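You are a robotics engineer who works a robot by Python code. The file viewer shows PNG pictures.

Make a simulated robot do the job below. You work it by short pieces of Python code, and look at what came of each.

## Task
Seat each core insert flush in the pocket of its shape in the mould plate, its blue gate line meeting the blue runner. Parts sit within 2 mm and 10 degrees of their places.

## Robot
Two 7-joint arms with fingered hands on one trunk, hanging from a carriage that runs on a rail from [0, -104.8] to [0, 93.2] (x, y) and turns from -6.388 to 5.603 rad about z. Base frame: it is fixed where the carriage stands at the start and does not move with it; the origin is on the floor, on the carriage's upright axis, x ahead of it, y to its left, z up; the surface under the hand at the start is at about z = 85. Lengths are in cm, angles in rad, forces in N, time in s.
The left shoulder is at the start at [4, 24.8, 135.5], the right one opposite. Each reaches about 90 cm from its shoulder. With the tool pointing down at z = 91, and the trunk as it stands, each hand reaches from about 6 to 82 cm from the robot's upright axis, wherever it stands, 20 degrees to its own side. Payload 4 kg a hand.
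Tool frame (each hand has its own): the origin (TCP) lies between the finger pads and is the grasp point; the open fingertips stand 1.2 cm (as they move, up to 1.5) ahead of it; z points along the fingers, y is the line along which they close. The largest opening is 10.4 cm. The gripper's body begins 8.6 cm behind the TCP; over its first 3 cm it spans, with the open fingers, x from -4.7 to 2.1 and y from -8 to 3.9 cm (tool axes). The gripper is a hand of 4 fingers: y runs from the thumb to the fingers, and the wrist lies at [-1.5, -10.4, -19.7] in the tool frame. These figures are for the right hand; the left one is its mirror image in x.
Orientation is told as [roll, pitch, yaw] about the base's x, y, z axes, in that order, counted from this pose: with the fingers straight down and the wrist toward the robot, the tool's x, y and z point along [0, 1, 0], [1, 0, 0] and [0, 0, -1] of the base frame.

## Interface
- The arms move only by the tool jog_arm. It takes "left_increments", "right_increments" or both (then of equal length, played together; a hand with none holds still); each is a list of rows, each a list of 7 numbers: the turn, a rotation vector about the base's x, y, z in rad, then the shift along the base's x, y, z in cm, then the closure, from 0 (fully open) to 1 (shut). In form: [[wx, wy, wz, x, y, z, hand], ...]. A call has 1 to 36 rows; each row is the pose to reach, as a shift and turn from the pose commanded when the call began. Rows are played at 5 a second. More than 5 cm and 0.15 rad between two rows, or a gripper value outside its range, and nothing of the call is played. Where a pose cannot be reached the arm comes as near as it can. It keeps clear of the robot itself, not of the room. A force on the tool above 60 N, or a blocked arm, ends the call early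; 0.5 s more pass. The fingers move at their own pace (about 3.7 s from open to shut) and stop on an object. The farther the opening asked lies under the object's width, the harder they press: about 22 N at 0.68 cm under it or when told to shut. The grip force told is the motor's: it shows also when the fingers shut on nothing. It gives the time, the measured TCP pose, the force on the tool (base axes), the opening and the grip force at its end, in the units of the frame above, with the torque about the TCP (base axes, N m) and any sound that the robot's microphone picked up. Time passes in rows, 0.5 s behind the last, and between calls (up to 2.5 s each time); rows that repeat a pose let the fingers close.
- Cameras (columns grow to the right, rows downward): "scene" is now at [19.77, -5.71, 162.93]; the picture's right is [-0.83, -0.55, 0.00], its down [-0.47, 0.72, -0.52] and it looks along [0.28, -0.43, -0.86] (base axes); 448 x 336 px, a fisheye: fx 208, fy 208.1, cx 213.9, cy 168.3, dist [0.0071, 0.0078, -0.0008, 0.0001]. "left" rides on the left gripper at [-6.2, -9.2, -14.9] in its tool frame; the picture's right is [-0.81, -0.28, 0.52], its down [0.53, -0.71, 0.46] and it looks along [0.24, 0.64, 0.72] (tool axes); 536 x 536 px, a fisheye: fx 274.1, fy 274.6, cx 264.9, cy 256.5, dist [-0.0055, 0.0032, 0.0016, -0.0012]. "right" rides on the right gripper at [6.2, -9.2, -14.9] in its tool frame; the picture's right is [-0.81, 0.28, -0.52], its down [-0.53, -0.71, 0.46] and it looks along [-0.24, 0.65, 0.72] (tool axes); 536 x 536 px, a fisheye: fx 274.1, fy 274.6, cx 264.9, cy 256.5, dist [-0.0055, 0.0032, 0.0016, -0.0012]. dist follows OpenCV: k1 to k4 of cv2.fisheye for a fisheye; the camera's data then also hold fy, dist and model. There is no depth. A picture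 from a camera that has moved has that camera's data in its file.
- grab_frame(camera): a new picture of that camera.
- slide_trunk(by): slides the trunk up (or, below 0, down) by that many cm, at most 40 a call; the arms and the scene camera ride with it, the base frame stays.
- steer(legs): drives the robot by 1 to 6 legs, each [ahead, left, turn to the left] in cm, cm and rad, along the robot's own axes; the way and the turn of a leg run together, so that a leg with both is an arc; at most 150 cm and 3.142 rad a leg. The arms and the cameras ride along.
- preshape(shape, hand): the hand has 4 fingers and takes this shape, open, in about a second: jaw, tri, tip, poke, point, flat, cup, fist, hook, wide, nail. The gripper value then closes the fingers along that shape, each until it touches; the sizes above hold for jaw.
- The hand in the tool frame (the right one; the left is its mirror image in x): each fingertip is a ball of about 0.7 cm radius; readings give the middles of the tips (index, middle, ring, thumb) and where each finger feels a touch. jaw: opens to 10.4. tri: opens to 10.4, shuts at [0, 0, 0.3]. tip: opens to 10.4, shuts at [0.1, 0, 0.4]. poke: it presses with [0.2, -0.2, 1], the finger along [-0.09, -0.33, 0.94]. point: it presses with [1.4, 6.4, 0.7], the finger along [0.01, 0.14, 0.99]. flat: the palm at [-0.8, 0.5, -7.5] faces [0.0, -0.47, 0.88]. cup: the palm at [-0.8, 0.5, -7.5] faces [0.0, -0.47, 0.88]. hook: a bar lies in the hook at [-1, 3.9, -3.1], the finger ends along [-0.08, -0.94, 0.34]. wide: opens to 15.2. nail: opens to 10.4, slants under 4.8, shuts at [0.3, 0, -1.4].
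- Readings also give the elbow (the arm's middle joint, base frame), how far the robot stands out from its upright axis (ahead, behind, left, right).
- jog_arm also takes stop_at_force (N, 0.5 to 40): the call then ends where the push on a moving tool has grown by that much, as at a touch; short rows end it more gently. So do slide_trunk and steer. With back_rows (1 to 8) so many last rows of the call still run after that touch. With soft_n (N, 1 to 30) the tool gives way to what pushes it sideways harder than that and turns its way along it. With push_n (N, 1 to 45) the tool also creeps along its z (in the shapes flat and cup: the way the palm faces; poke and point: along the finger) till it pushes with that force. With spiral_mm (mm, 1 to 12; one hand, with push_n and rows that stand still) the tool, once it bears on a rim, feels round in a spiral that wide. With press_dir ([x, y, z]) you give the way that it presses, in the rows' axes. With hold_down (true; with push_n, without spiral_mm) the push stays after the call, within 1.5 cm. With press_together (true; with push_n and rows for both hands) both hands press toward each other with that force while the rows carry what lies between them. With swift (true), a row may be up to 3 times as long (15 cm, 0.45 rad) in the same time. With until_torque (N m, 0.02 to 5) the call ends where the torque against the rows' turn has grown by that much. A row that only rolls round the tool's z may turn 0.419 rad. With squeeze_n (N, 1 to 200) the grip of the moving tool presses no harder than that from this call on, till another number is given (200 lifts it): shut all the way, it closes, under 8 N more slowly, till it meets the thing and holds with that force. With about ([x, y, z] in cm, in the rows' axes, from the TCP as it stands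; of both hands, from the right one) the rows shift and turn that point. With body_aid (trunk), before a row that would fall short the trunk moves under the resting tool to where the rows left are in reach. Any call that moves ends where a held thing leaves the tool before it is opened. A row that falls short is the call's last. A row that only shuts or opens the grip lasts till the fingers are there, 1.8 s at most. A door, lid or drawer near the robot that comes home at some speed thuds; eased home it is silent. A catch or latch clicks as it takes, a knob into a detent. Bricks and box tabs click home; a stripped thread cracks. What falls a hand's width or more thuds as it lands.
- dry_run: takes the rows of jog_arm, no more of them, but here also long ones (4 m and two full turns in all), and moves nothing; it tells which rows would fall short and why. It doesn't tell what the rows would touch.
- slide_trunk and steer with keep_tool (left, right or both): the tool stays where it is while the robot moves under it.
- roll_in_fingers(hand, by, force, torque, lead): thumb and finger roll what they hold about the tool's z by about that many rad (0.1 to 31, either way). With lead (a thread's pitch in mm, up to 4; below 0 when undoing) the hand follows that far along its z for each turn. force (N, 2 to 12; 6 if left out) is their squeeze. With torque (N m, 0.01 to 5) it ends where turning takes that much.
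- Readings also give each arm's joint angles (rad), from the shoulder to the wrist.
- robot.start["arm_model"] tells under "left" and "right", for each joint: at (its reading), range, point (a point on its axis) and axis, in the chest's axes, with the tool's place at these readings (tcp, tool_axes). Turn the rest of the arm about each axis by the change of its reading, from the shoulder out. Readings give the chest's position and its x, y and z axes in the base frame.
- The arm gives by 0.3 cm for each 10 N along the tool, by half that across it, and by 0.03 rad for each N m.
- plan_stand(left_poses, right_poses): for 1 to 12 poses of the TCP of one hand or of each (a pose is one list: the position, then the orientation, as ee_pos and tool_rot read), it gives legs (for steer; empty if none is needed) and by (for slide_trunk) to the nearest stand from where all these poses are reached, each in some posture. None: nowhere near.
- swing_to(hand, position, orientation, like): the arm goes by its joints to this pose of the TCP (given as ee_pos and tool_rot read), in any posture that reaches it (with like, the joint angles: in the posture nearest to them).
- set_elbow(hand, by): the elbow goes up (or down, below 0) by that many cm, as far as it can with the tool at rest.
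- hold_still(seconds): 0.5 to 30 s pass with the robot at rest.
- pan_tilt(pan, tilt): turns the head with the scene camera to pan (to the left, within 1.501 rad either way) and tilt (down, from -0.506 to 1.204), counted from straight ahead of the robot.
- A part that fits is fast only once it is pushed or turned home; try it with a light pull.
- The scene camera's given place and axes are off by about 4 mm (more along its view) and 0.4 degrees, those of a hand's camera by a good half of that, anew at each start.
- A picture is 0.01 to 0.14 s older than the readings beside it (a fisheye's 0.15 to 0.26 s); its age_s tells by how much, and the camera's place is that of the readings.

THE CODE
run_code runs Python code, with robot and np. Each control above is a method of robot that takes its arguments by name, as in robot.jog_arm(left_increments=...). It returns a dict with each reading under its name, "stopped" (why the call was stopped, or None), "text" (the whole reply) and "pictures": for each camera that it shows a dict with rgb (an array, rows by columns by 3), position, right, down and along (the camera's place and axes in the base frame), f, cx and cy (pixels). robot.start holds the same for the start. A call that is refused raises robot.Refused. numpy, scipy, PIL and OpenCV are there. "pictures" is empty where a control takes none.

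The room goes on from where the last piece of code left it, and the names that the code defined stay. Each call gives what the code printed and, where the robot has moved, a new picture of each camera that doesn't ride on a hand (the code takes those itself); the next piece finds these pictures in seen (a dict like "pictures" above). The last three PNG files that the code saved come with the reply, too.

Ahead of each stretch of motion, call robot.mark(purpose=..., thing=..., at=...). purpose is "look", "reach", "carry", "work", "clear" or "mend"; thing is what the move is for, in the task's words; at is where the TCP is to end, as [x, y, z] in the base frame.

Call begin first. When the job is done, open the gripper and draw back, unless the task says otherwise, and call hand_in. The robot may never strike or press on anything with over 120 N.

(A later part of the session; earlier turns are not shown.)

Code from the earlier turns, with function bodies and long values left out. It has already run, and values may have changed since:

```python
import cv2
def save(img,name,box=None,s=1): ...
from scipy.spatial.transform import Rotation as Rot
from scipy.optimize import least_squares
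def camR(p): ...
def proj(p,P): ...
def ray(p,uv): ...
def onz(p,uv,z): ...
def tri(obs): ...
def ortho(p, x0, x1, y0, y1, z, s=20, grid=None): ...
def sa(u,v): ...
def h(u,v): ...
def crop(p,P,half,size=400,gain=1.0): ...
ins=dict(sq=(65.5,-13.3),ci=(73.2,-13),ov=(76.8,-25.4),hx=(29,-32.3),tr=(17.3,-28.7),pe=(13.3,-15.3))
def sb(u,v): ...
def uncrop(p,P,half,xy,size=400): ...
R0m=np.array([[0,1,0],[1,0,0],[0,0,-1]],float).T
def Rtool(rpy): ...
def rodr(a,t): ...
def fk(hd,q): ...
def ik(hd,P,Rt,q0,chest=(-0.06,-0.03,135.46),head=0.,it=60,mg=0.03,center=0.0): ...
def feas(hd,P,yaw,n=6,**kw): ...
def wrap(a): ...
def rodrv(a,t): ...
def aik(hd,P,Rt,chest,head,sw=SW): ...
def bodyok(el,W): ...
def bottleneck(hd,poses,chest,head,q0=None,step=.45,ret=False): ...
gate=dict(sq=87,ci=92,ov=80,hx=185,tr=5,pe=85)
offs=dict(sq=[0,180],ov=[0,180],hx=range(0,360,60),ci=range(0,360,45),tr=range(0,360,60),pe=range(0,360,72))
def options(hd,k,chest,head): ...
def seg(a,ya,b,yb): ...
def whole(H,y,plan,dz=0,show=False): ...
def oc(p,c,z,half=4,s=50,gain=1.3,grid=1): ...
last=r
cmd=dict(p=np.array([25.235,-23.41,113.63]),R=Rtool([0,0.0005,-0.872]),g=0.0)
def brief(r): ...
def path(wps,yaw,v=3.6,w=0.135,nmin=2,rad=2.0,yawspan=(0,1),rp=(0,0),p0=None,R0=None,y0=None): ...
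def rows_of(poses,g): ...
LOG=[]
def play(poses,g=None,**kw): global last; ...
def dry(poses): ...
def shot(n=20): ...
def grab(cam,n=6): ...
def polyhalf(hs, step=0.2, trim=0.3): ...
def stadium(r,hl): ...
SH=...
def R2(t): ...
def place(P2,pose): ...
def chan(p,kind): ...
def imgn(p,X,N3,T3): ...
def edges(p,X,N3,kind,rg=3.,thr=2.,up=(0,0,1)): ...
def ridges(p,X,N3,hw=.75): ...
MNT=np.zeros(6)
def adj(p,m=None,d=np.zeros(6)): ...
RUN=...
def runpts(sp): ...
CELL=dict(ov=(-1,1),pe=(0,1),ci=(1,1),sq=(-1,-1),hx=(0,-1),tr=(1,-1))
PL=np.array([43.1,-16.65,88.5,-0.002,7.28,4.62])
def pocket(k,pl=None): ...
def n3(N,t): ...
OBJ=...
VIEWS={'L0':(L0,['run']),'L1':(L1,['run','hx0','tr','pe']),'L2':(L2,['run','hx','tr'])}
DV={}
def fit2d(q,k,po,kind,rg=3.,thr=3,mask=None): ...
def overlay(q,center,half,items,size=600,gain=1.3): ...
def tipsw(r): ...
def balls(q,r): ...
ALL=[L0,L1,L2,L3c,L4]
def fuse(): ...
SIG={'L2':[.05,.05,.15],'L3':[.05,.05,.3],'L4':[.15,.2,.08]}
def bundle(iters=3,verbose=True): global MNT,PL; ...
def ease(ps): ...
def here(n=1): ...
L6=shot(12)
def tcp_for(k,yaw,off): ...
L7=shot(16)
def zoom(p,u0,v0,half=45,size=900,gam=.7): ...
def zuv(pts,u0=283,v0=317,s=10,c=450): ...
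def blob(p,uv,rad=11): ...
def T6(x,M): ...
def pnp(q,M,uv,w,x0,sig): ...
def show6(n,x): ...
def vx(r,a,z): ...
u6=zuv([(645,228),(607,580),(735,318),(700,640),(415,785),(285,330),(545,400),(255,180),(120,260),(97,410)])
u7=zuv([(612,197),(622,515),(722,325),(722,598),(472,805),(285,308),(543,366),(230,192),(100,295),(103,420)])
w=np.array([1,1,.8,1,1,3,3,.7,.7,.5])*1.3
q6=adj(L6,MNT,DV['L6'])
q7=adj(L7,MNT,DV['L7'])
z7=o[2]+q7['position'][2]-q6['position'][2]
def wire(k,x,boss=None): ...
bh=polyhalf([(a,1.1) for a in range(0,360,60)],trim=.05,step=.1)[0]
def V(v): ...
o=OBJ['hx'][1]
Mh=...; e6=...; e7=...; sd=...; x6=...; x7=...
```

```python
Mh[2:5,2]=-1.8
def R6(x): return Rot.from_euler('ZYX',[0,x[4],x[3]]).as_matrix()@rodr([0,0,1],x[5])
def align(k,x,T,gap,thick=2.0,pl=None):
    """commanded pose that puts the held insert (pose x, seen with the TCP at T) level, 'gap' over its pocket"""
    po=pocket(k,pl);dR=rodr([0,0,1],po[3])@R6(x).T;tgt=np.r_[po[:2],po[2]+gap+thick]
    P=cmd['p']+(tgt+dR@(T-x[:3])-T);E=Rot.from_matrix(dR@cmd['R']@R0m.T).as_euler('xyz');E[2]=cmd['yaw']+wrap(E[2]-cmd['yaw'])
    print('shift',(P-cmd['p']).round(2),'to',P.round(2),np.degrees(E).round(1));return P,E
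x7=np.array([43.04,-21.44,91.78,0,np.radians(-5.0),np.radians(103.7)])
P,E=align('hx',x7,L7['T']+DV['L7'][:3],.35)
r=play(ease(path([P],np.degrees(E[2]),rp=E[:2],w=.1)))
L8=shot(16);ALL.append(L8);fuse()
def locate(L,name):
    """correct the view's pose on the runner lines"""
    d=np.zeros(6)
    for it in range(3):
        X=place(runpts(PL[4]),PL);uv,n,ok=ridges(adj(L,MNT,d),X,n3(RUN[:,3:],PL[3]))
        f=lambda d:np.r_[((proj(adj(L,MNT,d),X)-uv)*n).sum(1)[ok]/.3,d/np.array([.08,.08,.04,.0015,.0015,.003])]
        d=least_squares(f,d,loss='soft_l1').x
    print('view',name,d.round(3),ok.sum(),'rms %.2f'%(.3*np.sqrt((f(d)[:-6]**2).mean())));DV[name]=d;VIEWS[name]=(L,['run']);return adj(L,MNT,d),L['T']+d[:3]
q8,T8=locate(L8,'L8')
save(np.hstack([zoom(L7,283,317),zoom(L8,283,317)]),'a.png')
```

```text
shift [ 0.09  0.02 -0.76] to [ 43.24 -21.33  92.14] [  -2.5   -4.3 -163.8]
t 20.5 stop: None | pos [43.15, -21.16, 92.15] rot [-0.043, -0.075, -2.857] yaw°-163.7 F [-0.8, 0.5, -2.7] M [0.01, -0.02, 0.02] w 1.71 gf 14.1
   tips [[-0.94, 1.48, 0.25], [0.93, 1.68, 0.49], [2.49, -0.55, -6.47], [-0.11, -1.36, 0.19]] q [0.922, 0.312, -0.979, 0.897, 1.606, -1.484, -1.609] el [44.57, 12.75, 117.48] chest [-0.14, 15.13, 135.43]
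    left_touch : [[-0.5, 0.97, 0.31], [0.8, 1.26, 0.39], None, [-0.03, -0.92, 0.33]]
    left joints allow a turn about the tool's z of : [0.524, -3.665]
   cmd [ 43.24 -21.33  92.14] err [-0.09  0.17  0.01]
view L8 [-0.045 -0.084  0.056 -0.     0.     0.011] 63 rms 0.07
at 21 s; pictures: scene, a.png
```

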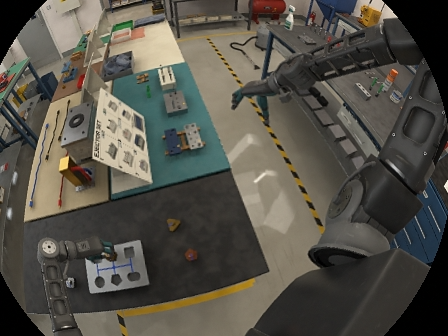

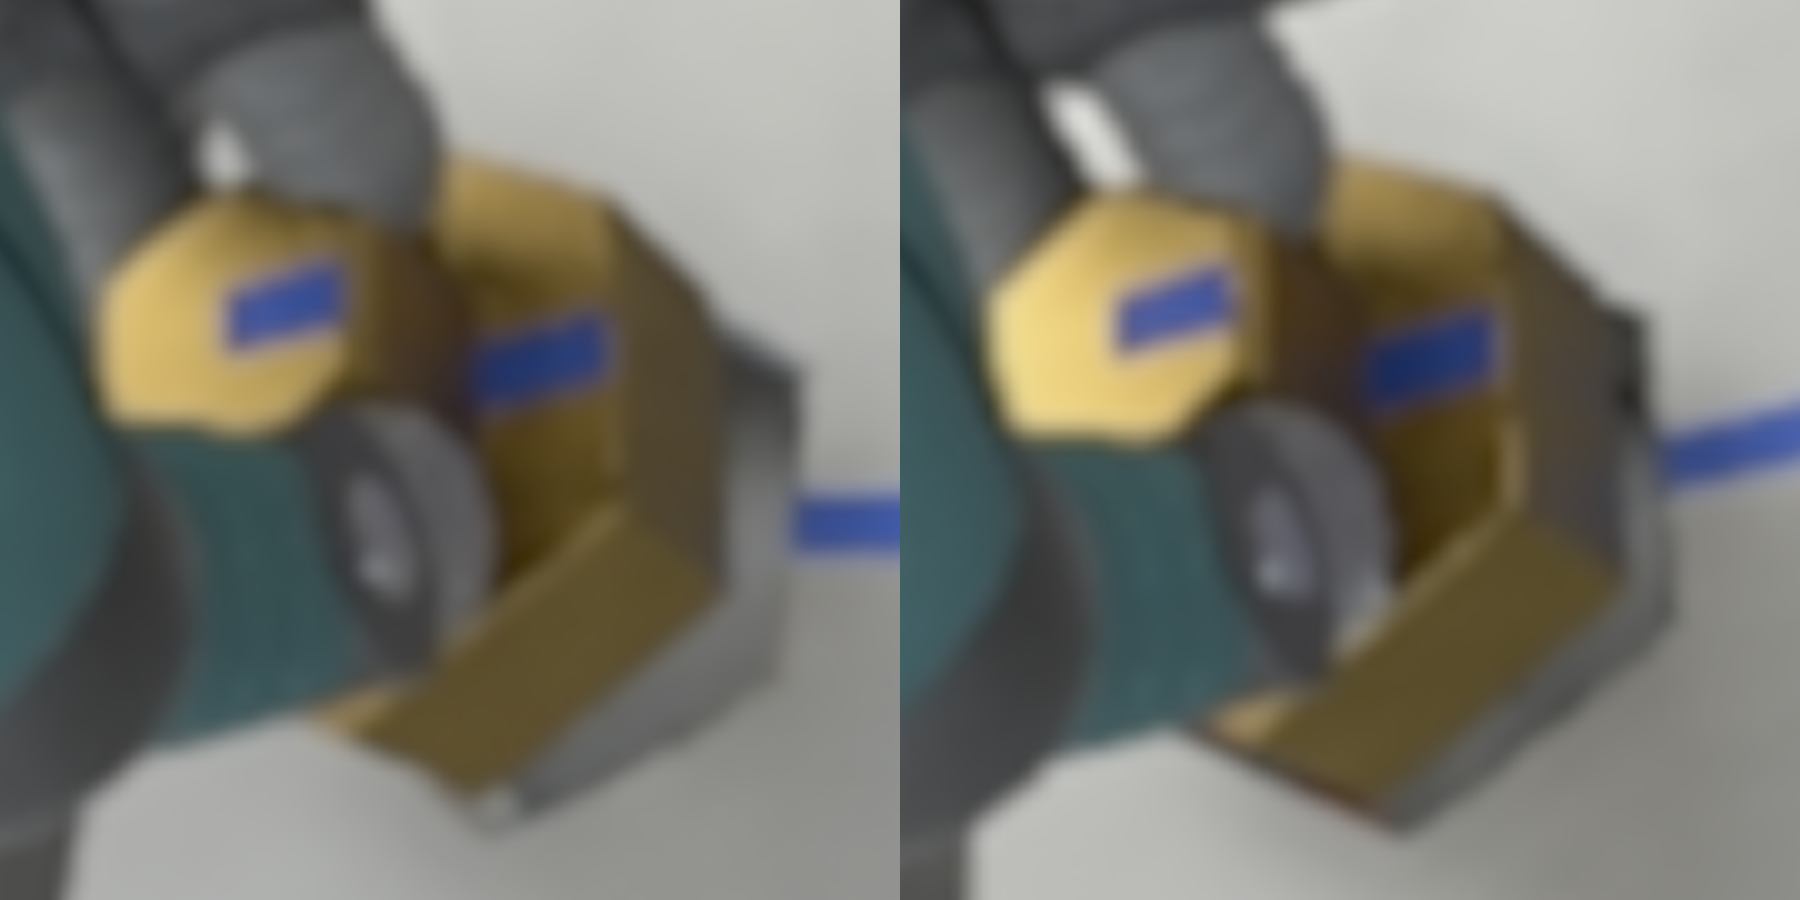

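```python
u8=zuv([(598,193),(622,512),(700,300),(725,590),(485,815),(275,310),(533,360),(205,190),(88,300),(100,432)])
for i in(5,6): u8[i]=blob(L8,u8[i])
xin=L7['Rt'].T@(x7[:3]-L7['T']-DV['L7'][:3]);pred=T8+L8['Rt']@xin
x8,e8,sd=pnp(q8,Mh,u8,w,np.r_[pred,0,0,np.radians(90)],np.array([.5,.5,.06,.2,.2,.5]));show6('L8',x8);print(e8.round(1).tolist(),'pred',pred,T8,L8['T'])
print('bottom',T6(x8,np.array([[0,0,-2]])),'pocket',pocket('hx'))
save(overlay(q8,T8-[0,0,1.5],45,[(wire('hx',x8),(0,255,0)),(place(SH['hx'][0],pocket('hx')),(255,0,0))],size=800),'a.png')
```

```text
L8 [ 43.09 -21.52  91.09] tilt x,y, yaw ° [ 0.5 -1.2 93.8]
[[-0.8, -0.1], [0.4, -1.1], [-1.3, -0.5], [0.1, -0.2], [-1.2, -0.0], [-0.2, 0.1], [0.3, 0.1], [0.7, -0.1], [0.6, -0.2], [-0.6, 0.9]] pred [ 42.96004944 -21.36856876  91.09521101] [ 43.06983316 -21.25023344  92.24101823] [ 43.11489267 -21.16604245  92.18546996]
bottom [[ 43.13292641 -21.50334326  89.08709787]] pocket [ 42.99514458 -21.39366945  88.6706784    1.56914581]
at 21 s; pictures: a.png
```

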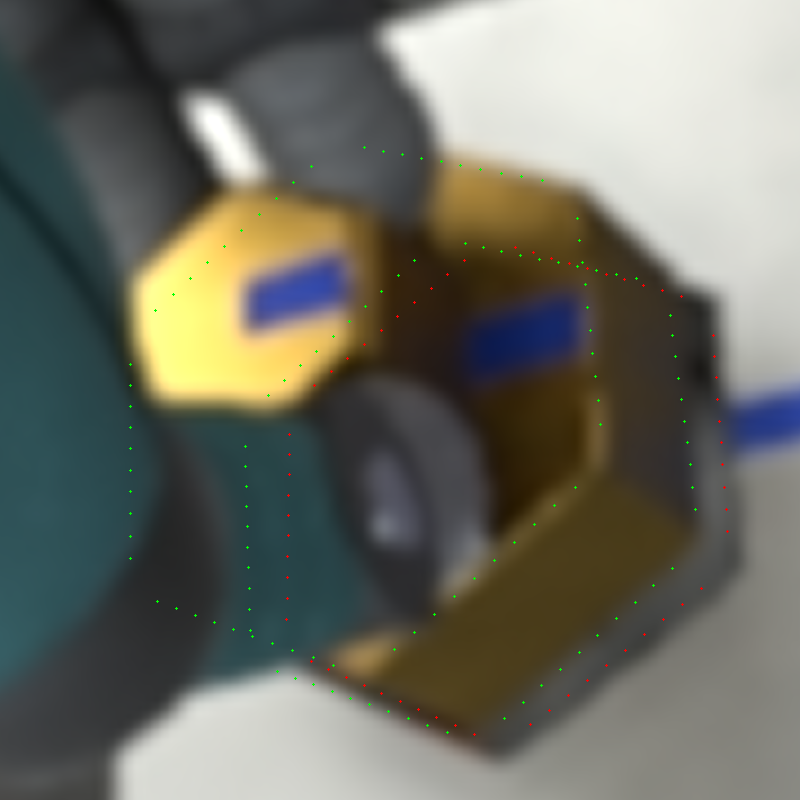

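```python
def sink(dxy,dE,depth,first=.12,stop=6):
    P0,E0=here()[0];P1=P0+np.r_[dxy,0];E1=E0+dE
    ds=[first*.5,first,first+.2,first+.4,first+.65]
    ds+=list(np.linspace(ds[-1],depth,int(np.ceil((depth-ds[-1])/.4))+1)[1:])
    return play([(P1-[0,0,d],E1) for d in ds],stop_at_force=stop)
robot.mark(purpose='work',thing='hexagonal core insert into its pocket',at=[43.1,-21.25,89.7])
r=sink([-.12,.07],np.radians([0,0,-2.5]),2.5)
L9=shot(12);ALL.append(L9);fuse();q9,T9=locate(L9,'L9')
save(np.hstack([zoom(L9,283,317),overlay(q9,T9-[0,0,1.5],45,[(place(SH['hx'][0],pocket('hx')),(255,0,0))],size=900)]),'a.png')
```

```text
(cmd taken from reading)
t 22.2 stop: stopped in row 6 (left hand): the force on the tool changed by as much as was asked; the commanded pose now lies on the row's line, as far along as the tool got | pos [43.23, -21.24, 91.72] rot [-0.044, -0.073, -2.901] yaw°-166.2 F [1.5, 1.5, -1.9] M [0.0, -0.01, 0.0] w 1.75 gf 14.0
   tips [[-0.76, 1.29, 0.26], [0.97, 1.64, 0.28], [2.49, -0.55, -6.47], [-0.11, -1.35, 0.25]] q [0.932, 0.288, -0.986, 0.848, 1.599, -1.508, -1.665] el [43.65, 11.97, 117.67] chest [-0.11, 15.14, 135.43]
    left_touch : [[-0.52, 1.06, 0.29], [0.81, 1.2, 0.23], None, [-0.02, -0.96, 0.3]]
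    left joints allow a turn about the tool's z of : [0.524, -3.491]
    stopped in row 6 (left hand) : the force on the tool changed by as much as was asked; the commanded pose now lies on the row's line, as far along as the tool got
   cmd [ 43.23 -21.24  91.72] err [0. 0. 0.]
view L9 [-0.012 -0.067  0.008 -0.    -0.     0.   ] 63 rms 0.04
at 22 s; pictures: scene, a.png
```

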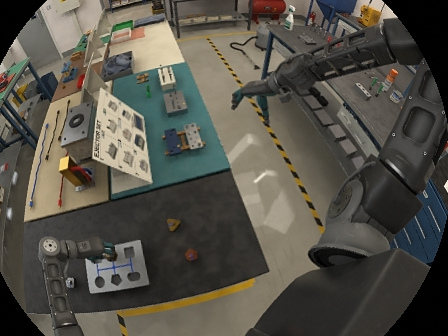

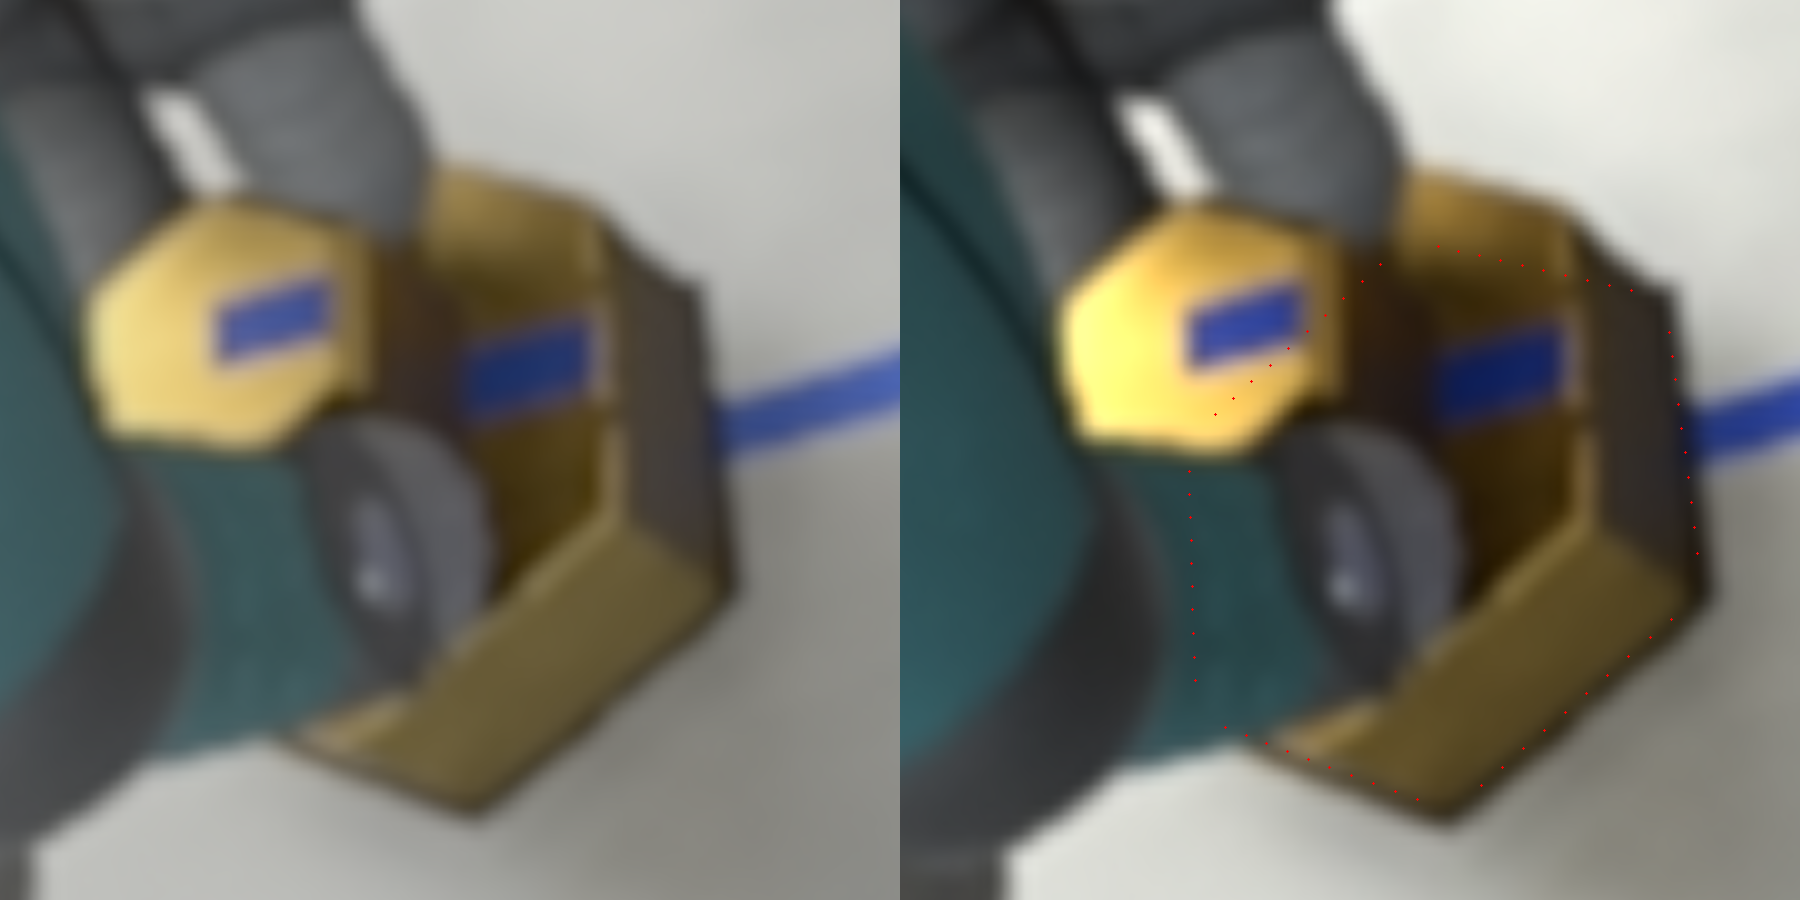

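```python
u9=zuv([(595,203),(620,518),(700,300),(725,590),(485,815),(272,320),(528,368),(203,198),(85,303),(102,437)])
for i in(5,6): u9[i]=blob(L9,u9[i])
w9=w.copy();w9[2:5]=0
pred=T9+L9['Rt']@xin
x9,e9,sd=pnp(q9,Mh,u9,w9,np.r_[pred,0,0,np.radians(90)],np.array([.5,.5,.06,.2,.2,.5]));show6('L9',x9);print(e9.round(1).tolist(),'pred',pred,T9,L9['T'],sd)
print('bottom',T6(x9,np.array([[0,0,-2]])),'pocket',pocket('hx'))
save(overlay(q9,T9-[0,0,1.5],45,[(wire('hx',x9),(0,255,0)),(place(SH['hx'][0],pocket('hx')),(255,0,0))],size=800),'a.png')
```

```text
L9 [ 43.05 -21.51  90.57] tilt x,y, yaw ° [-1.6  0.8 89.4]
[[-1.0, -0.2], [-0.1, -0.1], [-2.7, -0.2], [-1.6, 0.6], [-3.3, -0.1], [-0.0, -0.0], [0.1, 0.1], [0.6, -0.6], [0.3, -0.4], [-1.3, 0.9]] pred [ 43.01730228 -21.36917213  90.57410334] [ 43.13028955 -21.2588847   91.72040192] [ 43.14224859 -21.19222341  91.71274593] [0.0565504  0.03424726 0.05789539 0.0206741  0.02697528 0.02586602]
bottom [[ 43.0176431  -21.56270871  88.57175489]] pocket [ 42.99514458 -21.39366945  88.6706784    1.56914581]
at 22 s; pictures: a.png
```

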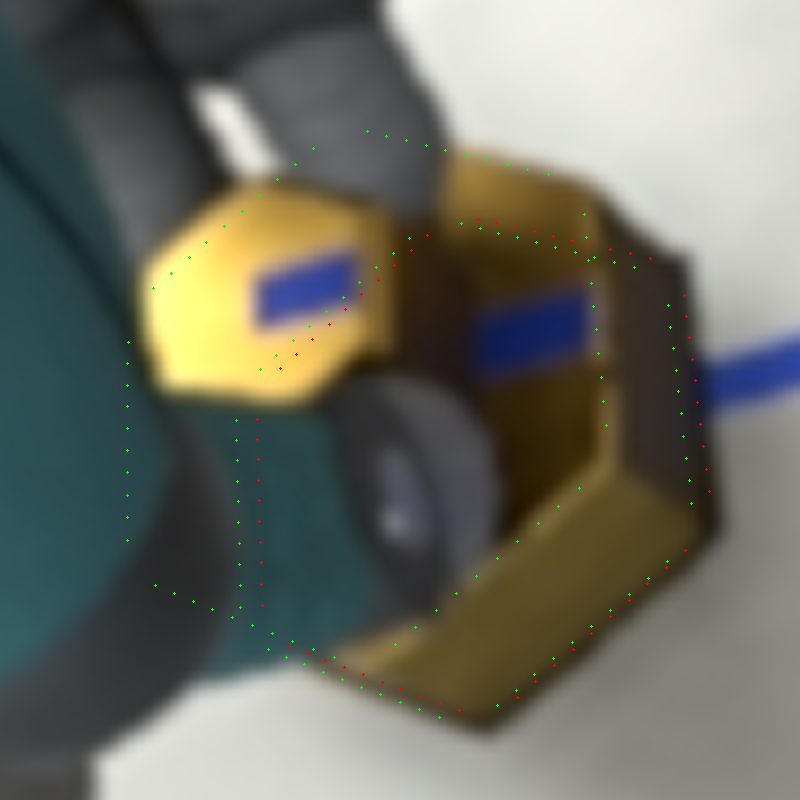

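```python
r=play(here(3),push_n=8,spiral_mm=2,press_dir=[0,0,-1])
L10=shot(12);ALL.append(L10);fuse();q10,T10=locate(L10,'L10')
save(np.hstack([zoom(L10,283,317),overlay(q10,T10-[0,0,1.5],45,[(place(SH['hx'][0],pocket('hx')),(255,0,0))],size=900)]),'a.png')
```

```text
(cmd taken from reading)
t 27.3 stop: stopped in row 3 (left hand): it sank and bears again, or is held from two sides; the commanded pose is now the measured one | pos [43.13, -21.03, 89.86] rot [-0.051, -0.097, -2.875] yaw°-164.7 F [-0.8, 0.3, -1.9] M [-0.02, 0.01, 0.04] w 1.63 gf 14.1
   tips [[-0.83, 1.48, 0.51], [0.91, 1.72, 0.5], [2.49, -0.55, -6.47], [0.0, -1.29, 0.19]] q [0.918, 0.26, -0.967, 0.77, 1.602, -1.497, -1.709] el [43.17, 11.51, 117.05] chest [-0.13, 15.13, 135.42]
    left_mean force : [0.32, 2.32, 0.84]
    left_touch : [[-0.49, 1.0, 0.29], [0.79, 1.26, 0.32], None, [0.03, -0.74, 0.21]]
    right_mean force : [0.06, 0.02, -0.05]
    left joints allow a turn about the tool's z of : [0.349, -4.189]
    the left tool went since the first touch : [0.1, 0.14, -1.78]
    stopped in row 3 (left hand) : it sank and bears again, or is held from two sides; the commanded pose is now the measured one
   cmd [ 43.13 -21.03  89.86] err [0. 0. 0.]
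view L10 [ 0.059 -0.081  0.06  -0.    -0.    -0.   ] 59 rms 0.06
at 27 s; pictures: scene, a.png
```

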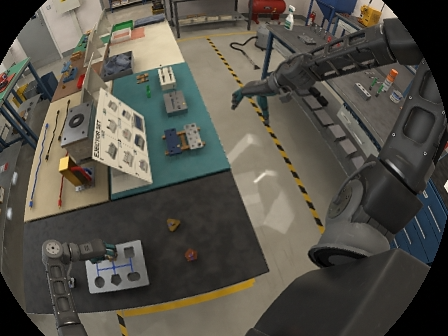

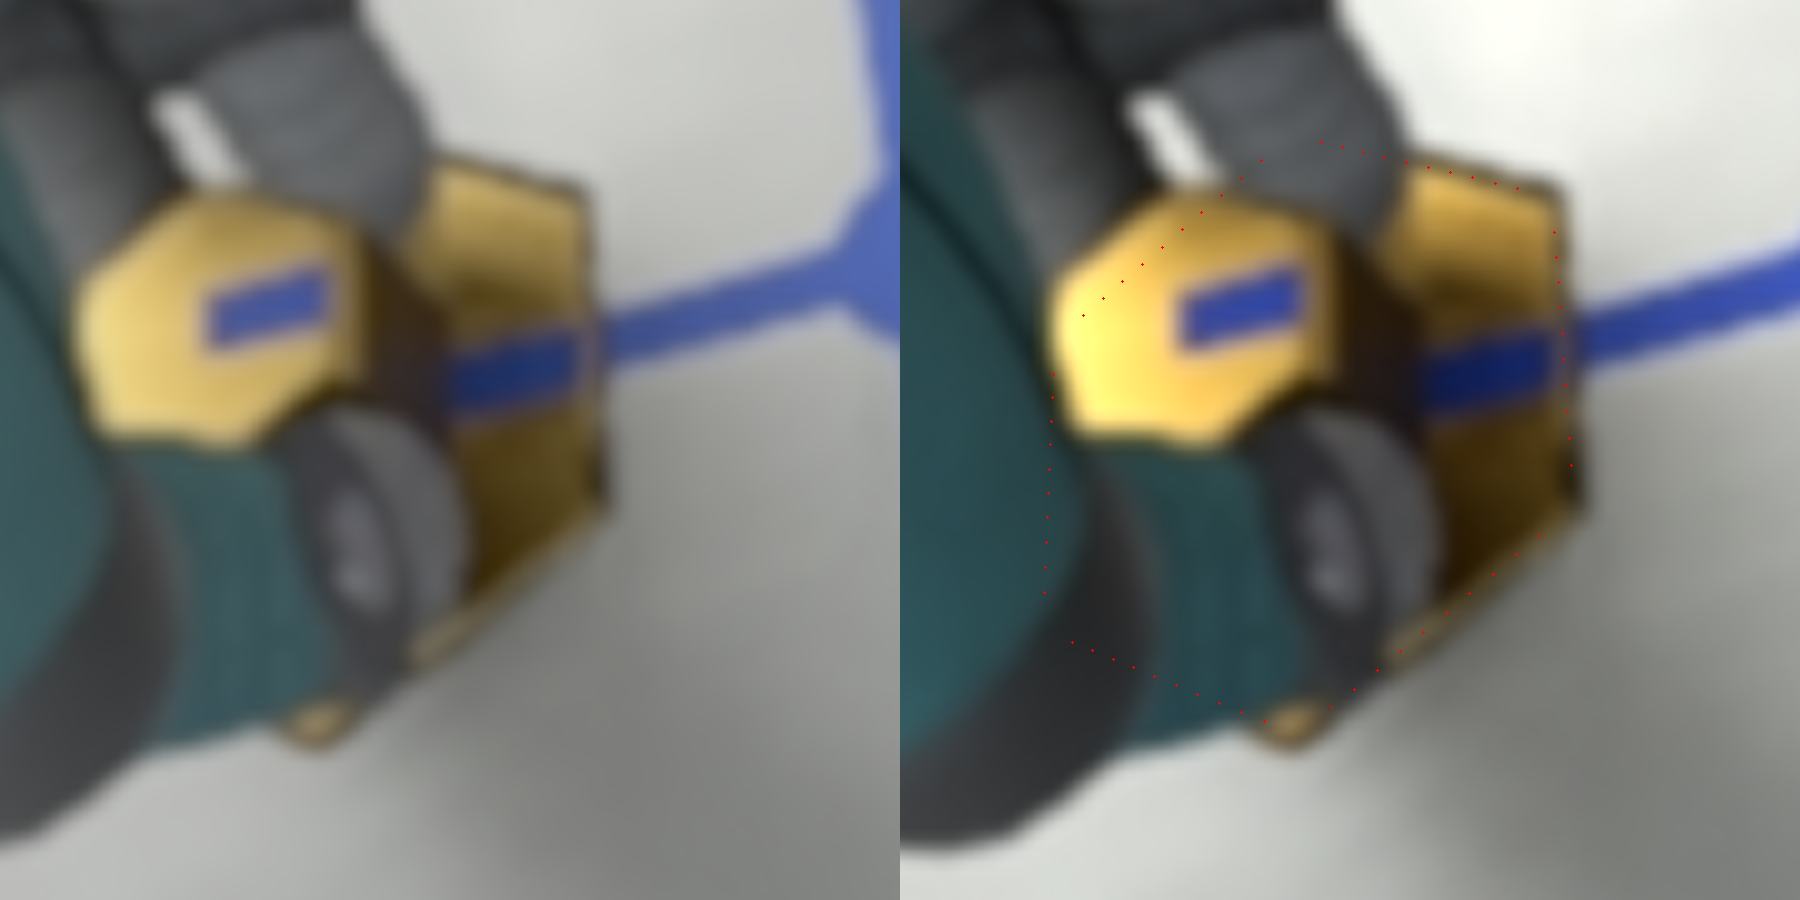

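```python
ins.update(tr=tuple(OBJ['tr'][1][:2]),pe=tuple(OBJ['pe'][1][:2]),sq=(65.9,-13.5),ci=(73.6,-13.1),ov=(77.1,-25.7));gate.update(tr=5.3,pe=89.7,sq=84)
pk={k:tuple(pocket(k)[:2]) for k in CELL}
offs.update(pe=range(0,360,90),tr=range(0,360,20))
ch=np.array(last['chest position'])
for k in('tr','pe','sq','ci'): print(k,[tuple(round(float(a),2) for a in x) for x in options('left',k,ch,-.873)])
def dryseq(seq):
    ps=[];P=cmd['p'];y=np.degrees(cmd['yaw']);lab=[]
    for Q,yy in seq:
        n=int(max(2,np.ceil(abs(yy-y)/25)))
        ps+=[(P+(np.array(Q)-P)*t,np.radians([0,0,y+(yy-y)*t])) for t in np.linspace(0,1,n+1)[1:]];P=np.array(Q);y=yy;lab.append(len(ps))
    print([s[1] for s in seq],'rows',lab,end=' ');dry(ps)
for a in(-205,-185,-165,-140):
    for b,c in((-180,0),(0,-180)):
        dryseq([(pk['hx']+(94,),-165),(ins['tr']+(88.2,),a),(pk['tr']+(90,),a+85),(ins['pe']+(88.2,),b),(pk['pe']+(90,),c)])
```

```text
tr [(0.58, -114.7, -30.0), (0.56, -94.7, -10.0), (0.56, -134.7, -50.0), (0.5, -74.7, 10.0), (0.48, -154.7, -70.0), (0.4, -54.7, 30.0), (0.35, -174.7, -90.0), (0.29, -34.7, 50.0), (0.15, 165.3, 250.0)]
pe [(0.47, 179.7, 360.0), (0.38, 179.7, 0.0), (0.2, 89.7, 270.0), (0.18, -0.3, 180.0), (0.17, -0.3, -179.0), (0.08, 89.7, -90.0), (0.08, -90.3, 90.0), (0.08, -90.3, -270.0)]
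sq [(0.79, -96.0, -90.0)]
ci [(0.66, 2.0, -180.0), (0.35, -43.0, -225.0), (0.32, -43.0, 135.0)]
[-165, -205, -120, -180, 0] rows [2, 4, 8, 11, 19] left hand would fall short: row 4 (row 4: joint 2 at its end (1 is at the shoulder); short by 0.8 cm and 0.017 rad; another posture of the arm reaches the last pose; with body_aid the robot looks for a place from which the rows are in reach)
[-165, -205, -120, 0, -180] rows [2, 4, 8, 13, 21] left hand would fall short: row 4 (row 4: joint 2 at its end (1 is at the shoulder); short by 0.8 cm and 0.017 rad; another posture of the arm reaches the last pose; with body_aid the robot looks for a place from which the rows are in reach)
[-165, -185, -100, -180, 0] rows [2, 4, 8, 12, 20] every row is in reach
[-165, -185, -100, 0, -180] rows [2, 4, 8, 12, 20] every row is in reach
[-165, -165, -80, -180, 0] rows [2, 4, 8, 12, 20] every row is in reach
[-165, -165, -80, 0, -180] rows [2, 4, 8, 12, 20] every row is in reach
[-165, -140, -55, -180, 0] rows [2, 4, 8, 13, 21] every row is in reach
[-165, -140, -55, 0, -180] rows [2, 4, 8, 11, 19] every row is in reach
at 27 s; pictures: scene
```

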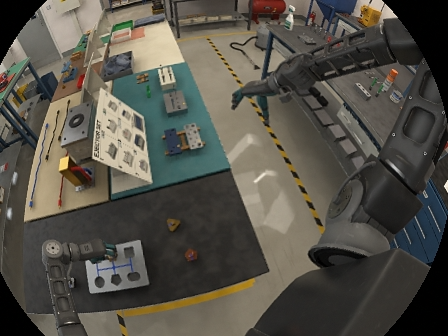

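```python
def leave_to(k,name,yaw,g=.6,z=92.0,zc=94.0,v=3.6,prev=''):
    P0=cmd['p'].copy();c=OBJ[k][1]
    robot.mark(purpose='clear',thing=prev,at=[float(P0[0]),float(P0[1]),zc])
    play(here(1),g)
    robot.mark(purpose='reach',thing=name,at=[float(c[0]),float(c[1]),88.1])
    return play(ease(path([(P0[0],P0[1],zc),(c[0],c[1],zc+.5),(c[0],c[1],z)],yaw,v=v,rad=2,yawspan=(.1,.92))),g)
r=leave_to('tr','triangular core insert',-165,prev='hexagonal core insert')
L11=shot(12);ALL.append(L11);fuse()
print(fit2d(adj(L11),'tr',OBJ['tr'][1],'warm'),OBJ['tr'][1])
save(L11['rgb'],'a.png',None,1.5)
```

```text
t 28.8 stop: None | pos [43.14, -21.2, 90.02] rot [-0.049, -0.095, -2.878] yaw°-164.9 F [-1.1, 0.2, 5.3] M [0.05, -0.11, 0.04] w 4.52 gf 0.1
   tips [[-0.89, 2.81, 0.38], [0.86, 2.75, 0.41], [2.54, -0.75, -5.55], [0.04, -3.33, 0.28]] q [0.918, 0.26, -0.969, 0.775, 1.6, -1.496, -1.705] el [43.07, 11.4, 117.5] chest [-0.12, 15.1, 135.44]
    left_mean force : [-0.97, 0.13, 2.41]
    left_touch : [None, None, None, [-0.34, -3.6, 1.15]]
    right_mean force : [0.0, -0.02, 0.06]
    left joints allow a turn about the tool's z of : [0.349, -4.189]
   cmd [ 43.13 -21.03  89.86] err [ 0.01 -0.17  0.16]
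t 31.6 stop: None | pos [17.31, -28.79, 92.01] rot [0.001, 0.002, -2.88] yaw°-165.0 F [-0.7, -0.2, -0.7] M [0.03, -0.01, -0.01] w 4.15 gf 0.0
   tips [[-0.89, 2.81, 0.38], [0.86, 2.75, 0.41], [2.54, -0.75, -5.55], [-0.04, -2.93, 0.3]] q [0.838, -0.003, -1.159, 1.122, 1.325, -1.239, -1.136] el [35.42, 6.76, 114.67] chest [-0.12, 15.11, 135.45]
    left joints allow a turn about the tool's z of : [0.698, -2.094]
   cmd [ 17.13 -28.62  92.  ] err [ 0.18 -0.17  0.01]
(array([ 17.25290785, -28.84322988,  86.90942127,   0.08737467]), np.float64(0.11717175884464723), np.int64(52), np.float64(0.38323022073629326)) [ 17.13099797 -28.62160118  86.90942127   0.09296148]
at 32 s; pictures: scene, a.png
```

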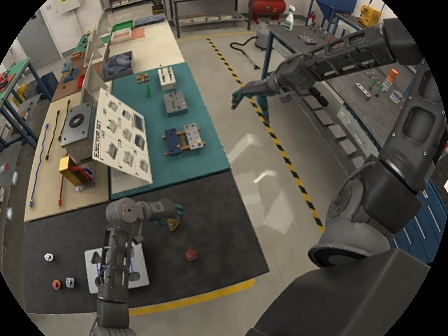

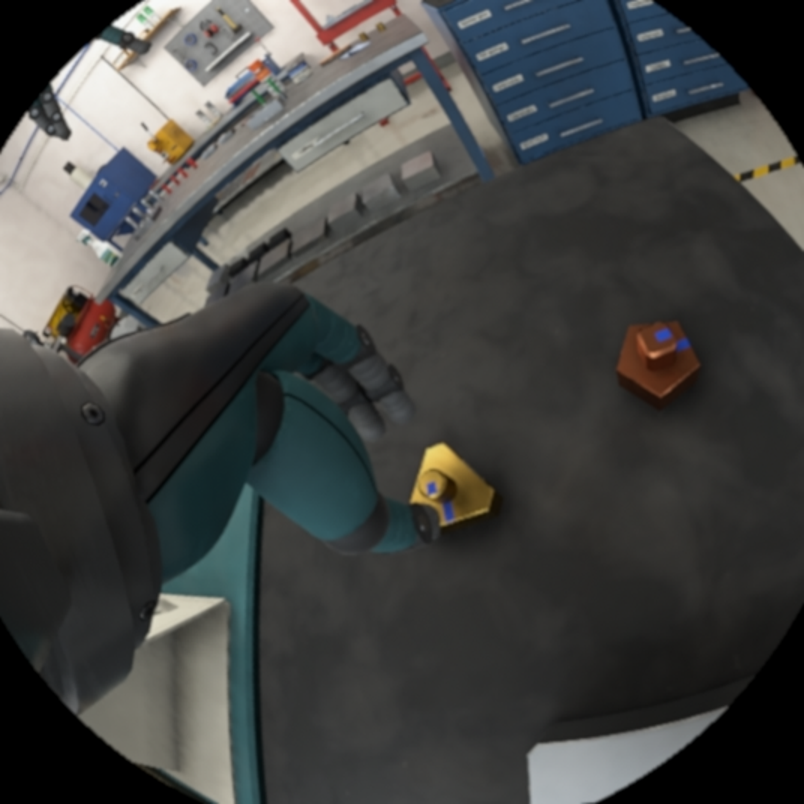

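```python
SIG['L8']=[.1,.1,.08];SIG['L10']=[.1,.1,.08]
VIEWS['L11']=(L11,['tr','pe'])
for v in('L8',): VIEWS.pop(v)
bundle(2)
print(L11['T'],L11['T']+DV['L11'][:3])
```

```text
mount [-0.1042  0.1692 -0.0795  0.0062 -0.002  -0.0042] sd [0.0405 0.042  0.1912 0.0014 0.0012 0.0016]
plate [ 42.97   -16.8169  88.7709   0.0022   7.1919   4.575 ] sd [0.028 0.028 0.192 0.002 0.013] body top 86.99 sd 0.20
L0 run 68 0.07 | L1 run 8 0.22 | L1 hx0 56 0.17 | L1 tr 62 0.25 | L1 pe 56 0.15 | L2 run 67 0.04 | L2 hx1 50 0.83 | L2 tr 64 0.56 | L3 run 38 0.04 | L3 hx 58 0.29 | L3 tr 64 0.62 | L4 run 18 0.08 | L4 hx 50 0.74 | L4 tr 63 0.41 | L4 pe 56 0.13 | L5 tr 63 0.40 | L5 pe 56 0.16 | L6 tr 63 0.46 | L6 pe 56 0.16 | L7 run 63 0.06 | L9 run 63 0.04 | L10 run 59 0.05 | L11 tr 53 0.75 | L11 pe 57 0.24
   L0 [-0.021  0.026 -0.024  0.001  0.001  0.   ]
   L1 [ 0.028 -0.001 -0.017 -0.    -0.     0.   ]
   L2 [-0.002 -0.014  0.076  0.    -0.001  0.001]
   L3 [ 0.047 -0.003  0.522 -0.002 -0.001 -0.   ]
   L4 [ 0.054 -0.176  0.006  0.    -0.002 -0.   ]
   L5 [-0.036 -0.014  0.075 -0.     0.    -0.   ]
   L6 [-0.012 -0.013 -0.021 -0.     0.    -0.   ]
   L7 [ 0.03   0.012  0.014  0.    -0.    -0.   ]
   L9 [ 0.01  -0.047  0.004 -0.001 -0.     0.   ]
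   L10 [ 0.081 -0.047  0.057 -0.001 -0.    -0.   ]
   L11 [-0.045  0.064 -0.062  0.001  0.     0.   ]
hx [ 23.41 -24.15  86.99] 192.5; hx0 [ 28.99 -32.29  86.99] 188.1; hx1 [ 28.12 -31.02  86.99] 188.1; pe [ 13.49 -15.54  86.99] 89.9; tr [ 17.19 -28.72  86.99] 5.6; 
[ 17.28384572 -28.72343431  91.96103163] [ 17.23933224 -28.65965476  91.89927718]
at 32 s; pictures: none, as the robot has not moved
```

```python
def down(dxy,dz,yaw=None):
    P=cmd['p']+np.r_[dxy,dz];y=np.degrees(cmd['yaw']) if yaw is None else yaw
    return play(ease(path([P+[0,0,1.8],P],y,v=1.2,rad=.5,yawspan=(0,.5))),stop_at_force=5)
r=down([-.05,-.04],-3.85)
L12=shot(10);ALL.append(L12);fuse()
f=fit2d(adj(L12),'tr',OBJ['tr'][1],'warm');print(f,L12['T'])
if r['stopped'] is None and f[2]>20 and np.linalg.norm(f[0][:2]-L12['T'][:2])<.3:
    r=play(here(3),[.85,1.0,1.0],squeeze_n=14)
    L13=shot(10);ALL.append(L13);fuse()
    save(np.hstack([zoom(L12,283,317),zoom(L13,283,317)]),'a.png')
else: save(L12['rgb'],'a.png',None,2)
```

```text
t 33.7 stop: None | pos [17.23, -28.66, 88.14] rot [0.001, 0.0, -2.88] yaw°-165.0 F [0.1, 0.1, -0.5] M [-0.01, 0.02, 0.0] w 4.15 gf 0.0
   tips [[-0.89, 2.81, 0.38], [0.86, 2.75, 0.41], [2.54, -0.75, -5.55], [-0.04, -2.93, 0.3]] q [0.846, -0.024, -1.243, 1.014, 1.395, -1.15, -1.21] el [34.58, 6.35, 114.42] chest [-0.13, 15.12, 135.39]
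    left joints allow a turn about the tool's z of : [0.524, -2.094]
   cmd [ 17.08 -28.66  88.15] err [ 0.15  0.   -0.01]
(array([ 17.03717889, -28.63694338,  86.99233882,   0.08151049]), np.float64(0.07424022118055003), np.int64(45), np.float64(0.5714590732399257)) [ 17.21772297 -28.63997915  88.09941696]
t 35.6 stop: None | pos [17.26, -28.68, 88.17] rot [0.001, 0.0, -2.878] yaw°-164.9 F [1.4, 0.0, 0.4] M [0.02, 0.07, 0.02] w 1.21 gf 13.3
   tips [[-0.77, 1.35, 0.4], [0.87, 1.1, 0.28], [2.46, -0.55, -6.4], [-0.1, -1.1, 0.15]] q [0.846, -0.024, -1.241, 1.014, 1.393, -1.15, -1.21] el [34.58, 6.35, 114.42] chest [-0.11, 15.11, 135.39]
    left_mean force : [0.41, 0.15, 0.22]
    left_touch : [[-0.65, 0.91, 0.41], [0.51, 0.86, 0.29], None, [-0.11, -0.54, 0.25]]
    right_mean force : [0.13, -0.01, 0.01]
    left joints allow a turn about the tool's z of : [0.524, -2.094]
   cmd [ 17.08 -28.66  88.15] err [ 0.18 -0.02  0.02]
at 36 s; pictures: scene, a.png
```

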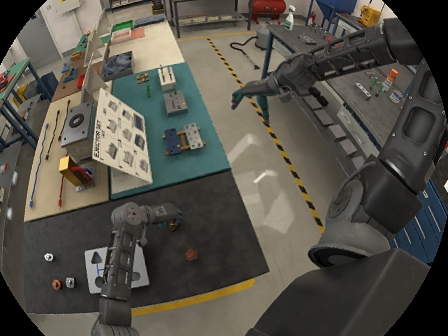

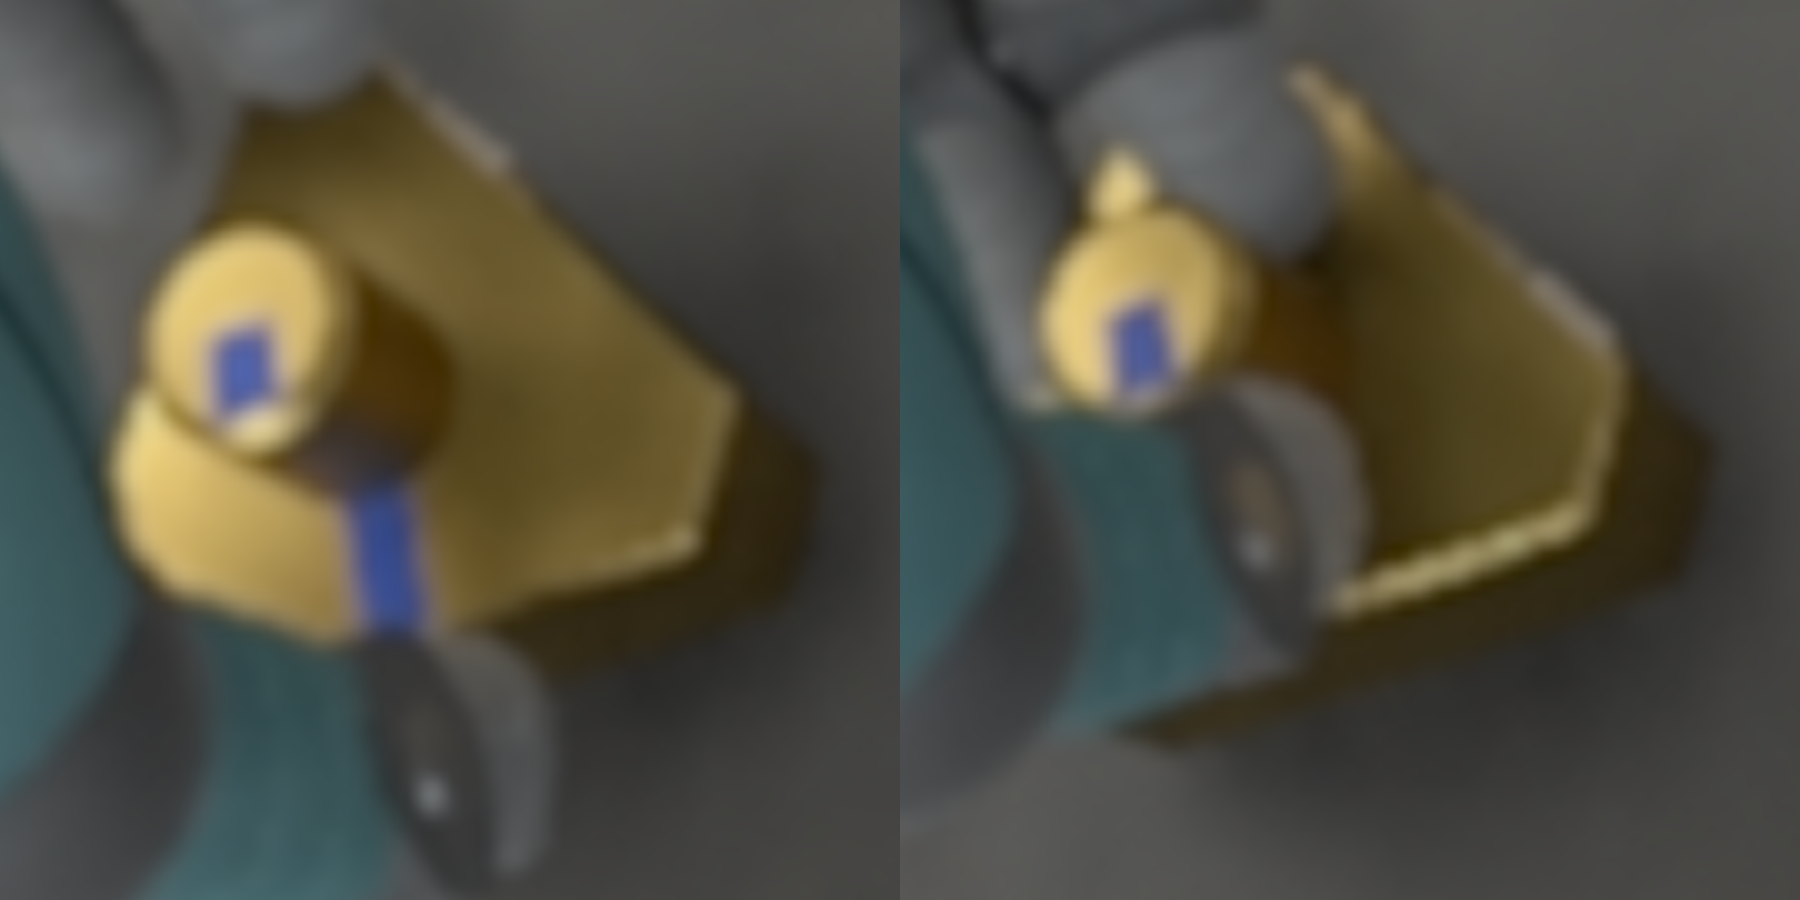

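```python
Mt=np.array([[1.83,2.27,-.06],[1.05,2.72,-.06],[-2.88,.45,-.06],[1.83,2.27,-1.8],[1.05,2.72,-1.8],[1.83,-2.27,-1.8],[.32,0,1.61]])
u13=zuv([(695,520),(730,358),(410,60),(785,575),(818,440),(270,752),(243,348)]);u13[6]=blob(L13,u13[6],8)
wt=np.array([1.3,1.3,.8,1,1.3,1.3,4])
ZB=OBJ['tr'][1][2]+.05
x13,e,sd=pnp(adj(L13),Mt,u13,wt,np.r_[17.1,-28.7,ZB,0,0,.1],np.array([.5,.5,.04,.2,.2,.5]));show6('L13',x13);print(e.round(1).tolist())
xin=L13['Rt'].T@(x13[:3]-L13['T']);print('in tool',xin)
def carry(k,name,xin,gate_now,turn_sign=None,gap=.7,zc=95.3):
    po=pocket(k);d=wrap(po[3]-gate_now)
    if turn_sign is not None and d*turn_sign<0: d+=2*np.pi*turn_sign
    yaw=cmd['yaw']+d;off=np.mean([np.array(l[1]['left_ee_pos'])-l[0]['p'] for l in LOG[-3:]],0)
    t=np.r_[po[:2],po[2]+2+gap]-Rtool([0,0,yaw])@xin;P0=cmd['p']
    robot.mark(purpose='carry',thing=name,at=[float(t[0]),float(t[1]),float(t[2]-2-gap)]);t=t-off
    ps=ease(path([(P0[0],P0[1],zc),(t[0],t[1],zc),t],np.degrees(yaw),v=3.0,w=.142,rad=2.2,yawspan=(.07,.93)))
    print(len(ps),'rows');return ps
r=play(carry('tr','triangular core insert',xin,x13[5]))
L14=shot(14);ALL.append(L14);fuse();q14,T14=locate(L14,'L14')
save(np.hstack([zoom(L13,283,317),zoom(L14,283,317)]),'a.png');save(L14['rgb'],'b.png',None,1.5)
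```

```text
L13 [ 16.92 -28.64  87.  ] tilt x,y, yaw ° [ 2.1 -0.4  5.5]
[[0.4, -1.0], [0.6, 2.2], [-5.2, -3.8], [1.8, -0.3], [1.7, 1.0], [-0.3, 0.6], [-0.2, -0.2]]
in tool [-0.10850891  0.32007051  1.13439176]
17 rows
t 39.5 stop: None | pos [50.13, -21.0, 92.54] rot [-0.002, 0.001, -1.406] yaw°-80.6 F [0.3, -0.5, -3.1] M [0.06, 0.03, 0.0] w 1.06 gf 14.4
   tips [[-0.93, 1.18, 0.33], [0.86, 1.2, 0.28], [2.47, -0.33, -6.59], [0.08, -0.99, 0.22]] q [0.681, 0.634, -0.941, 1.532, 0.785, -0.906, 0.183] el [46.81, 24.59, 115.24] chest [-0.14, 15.12, 135.45]
    left_touch : [[-0.62, 0.81, 0.29], [0.5, 0.94, 0.46], None, [0.08, -0.52, 0.16]]
    left joints allow a turn about the tool's z of : [1.745, -2.618]
   cmd [ 50.06 -20.98  92.6 ] err [ 0.07 -0.02 -0.06]
!! the view changed between frames; kept [0, 1, 2, 3, 4, 5, 6, 8, 9, 10, 11, 12, 13]
view L14 [-0.07   0.036  0.102  0.     0.     0.001] 61 rms 0.04
at 40 s; pictures: scene, a.png, b.png
```

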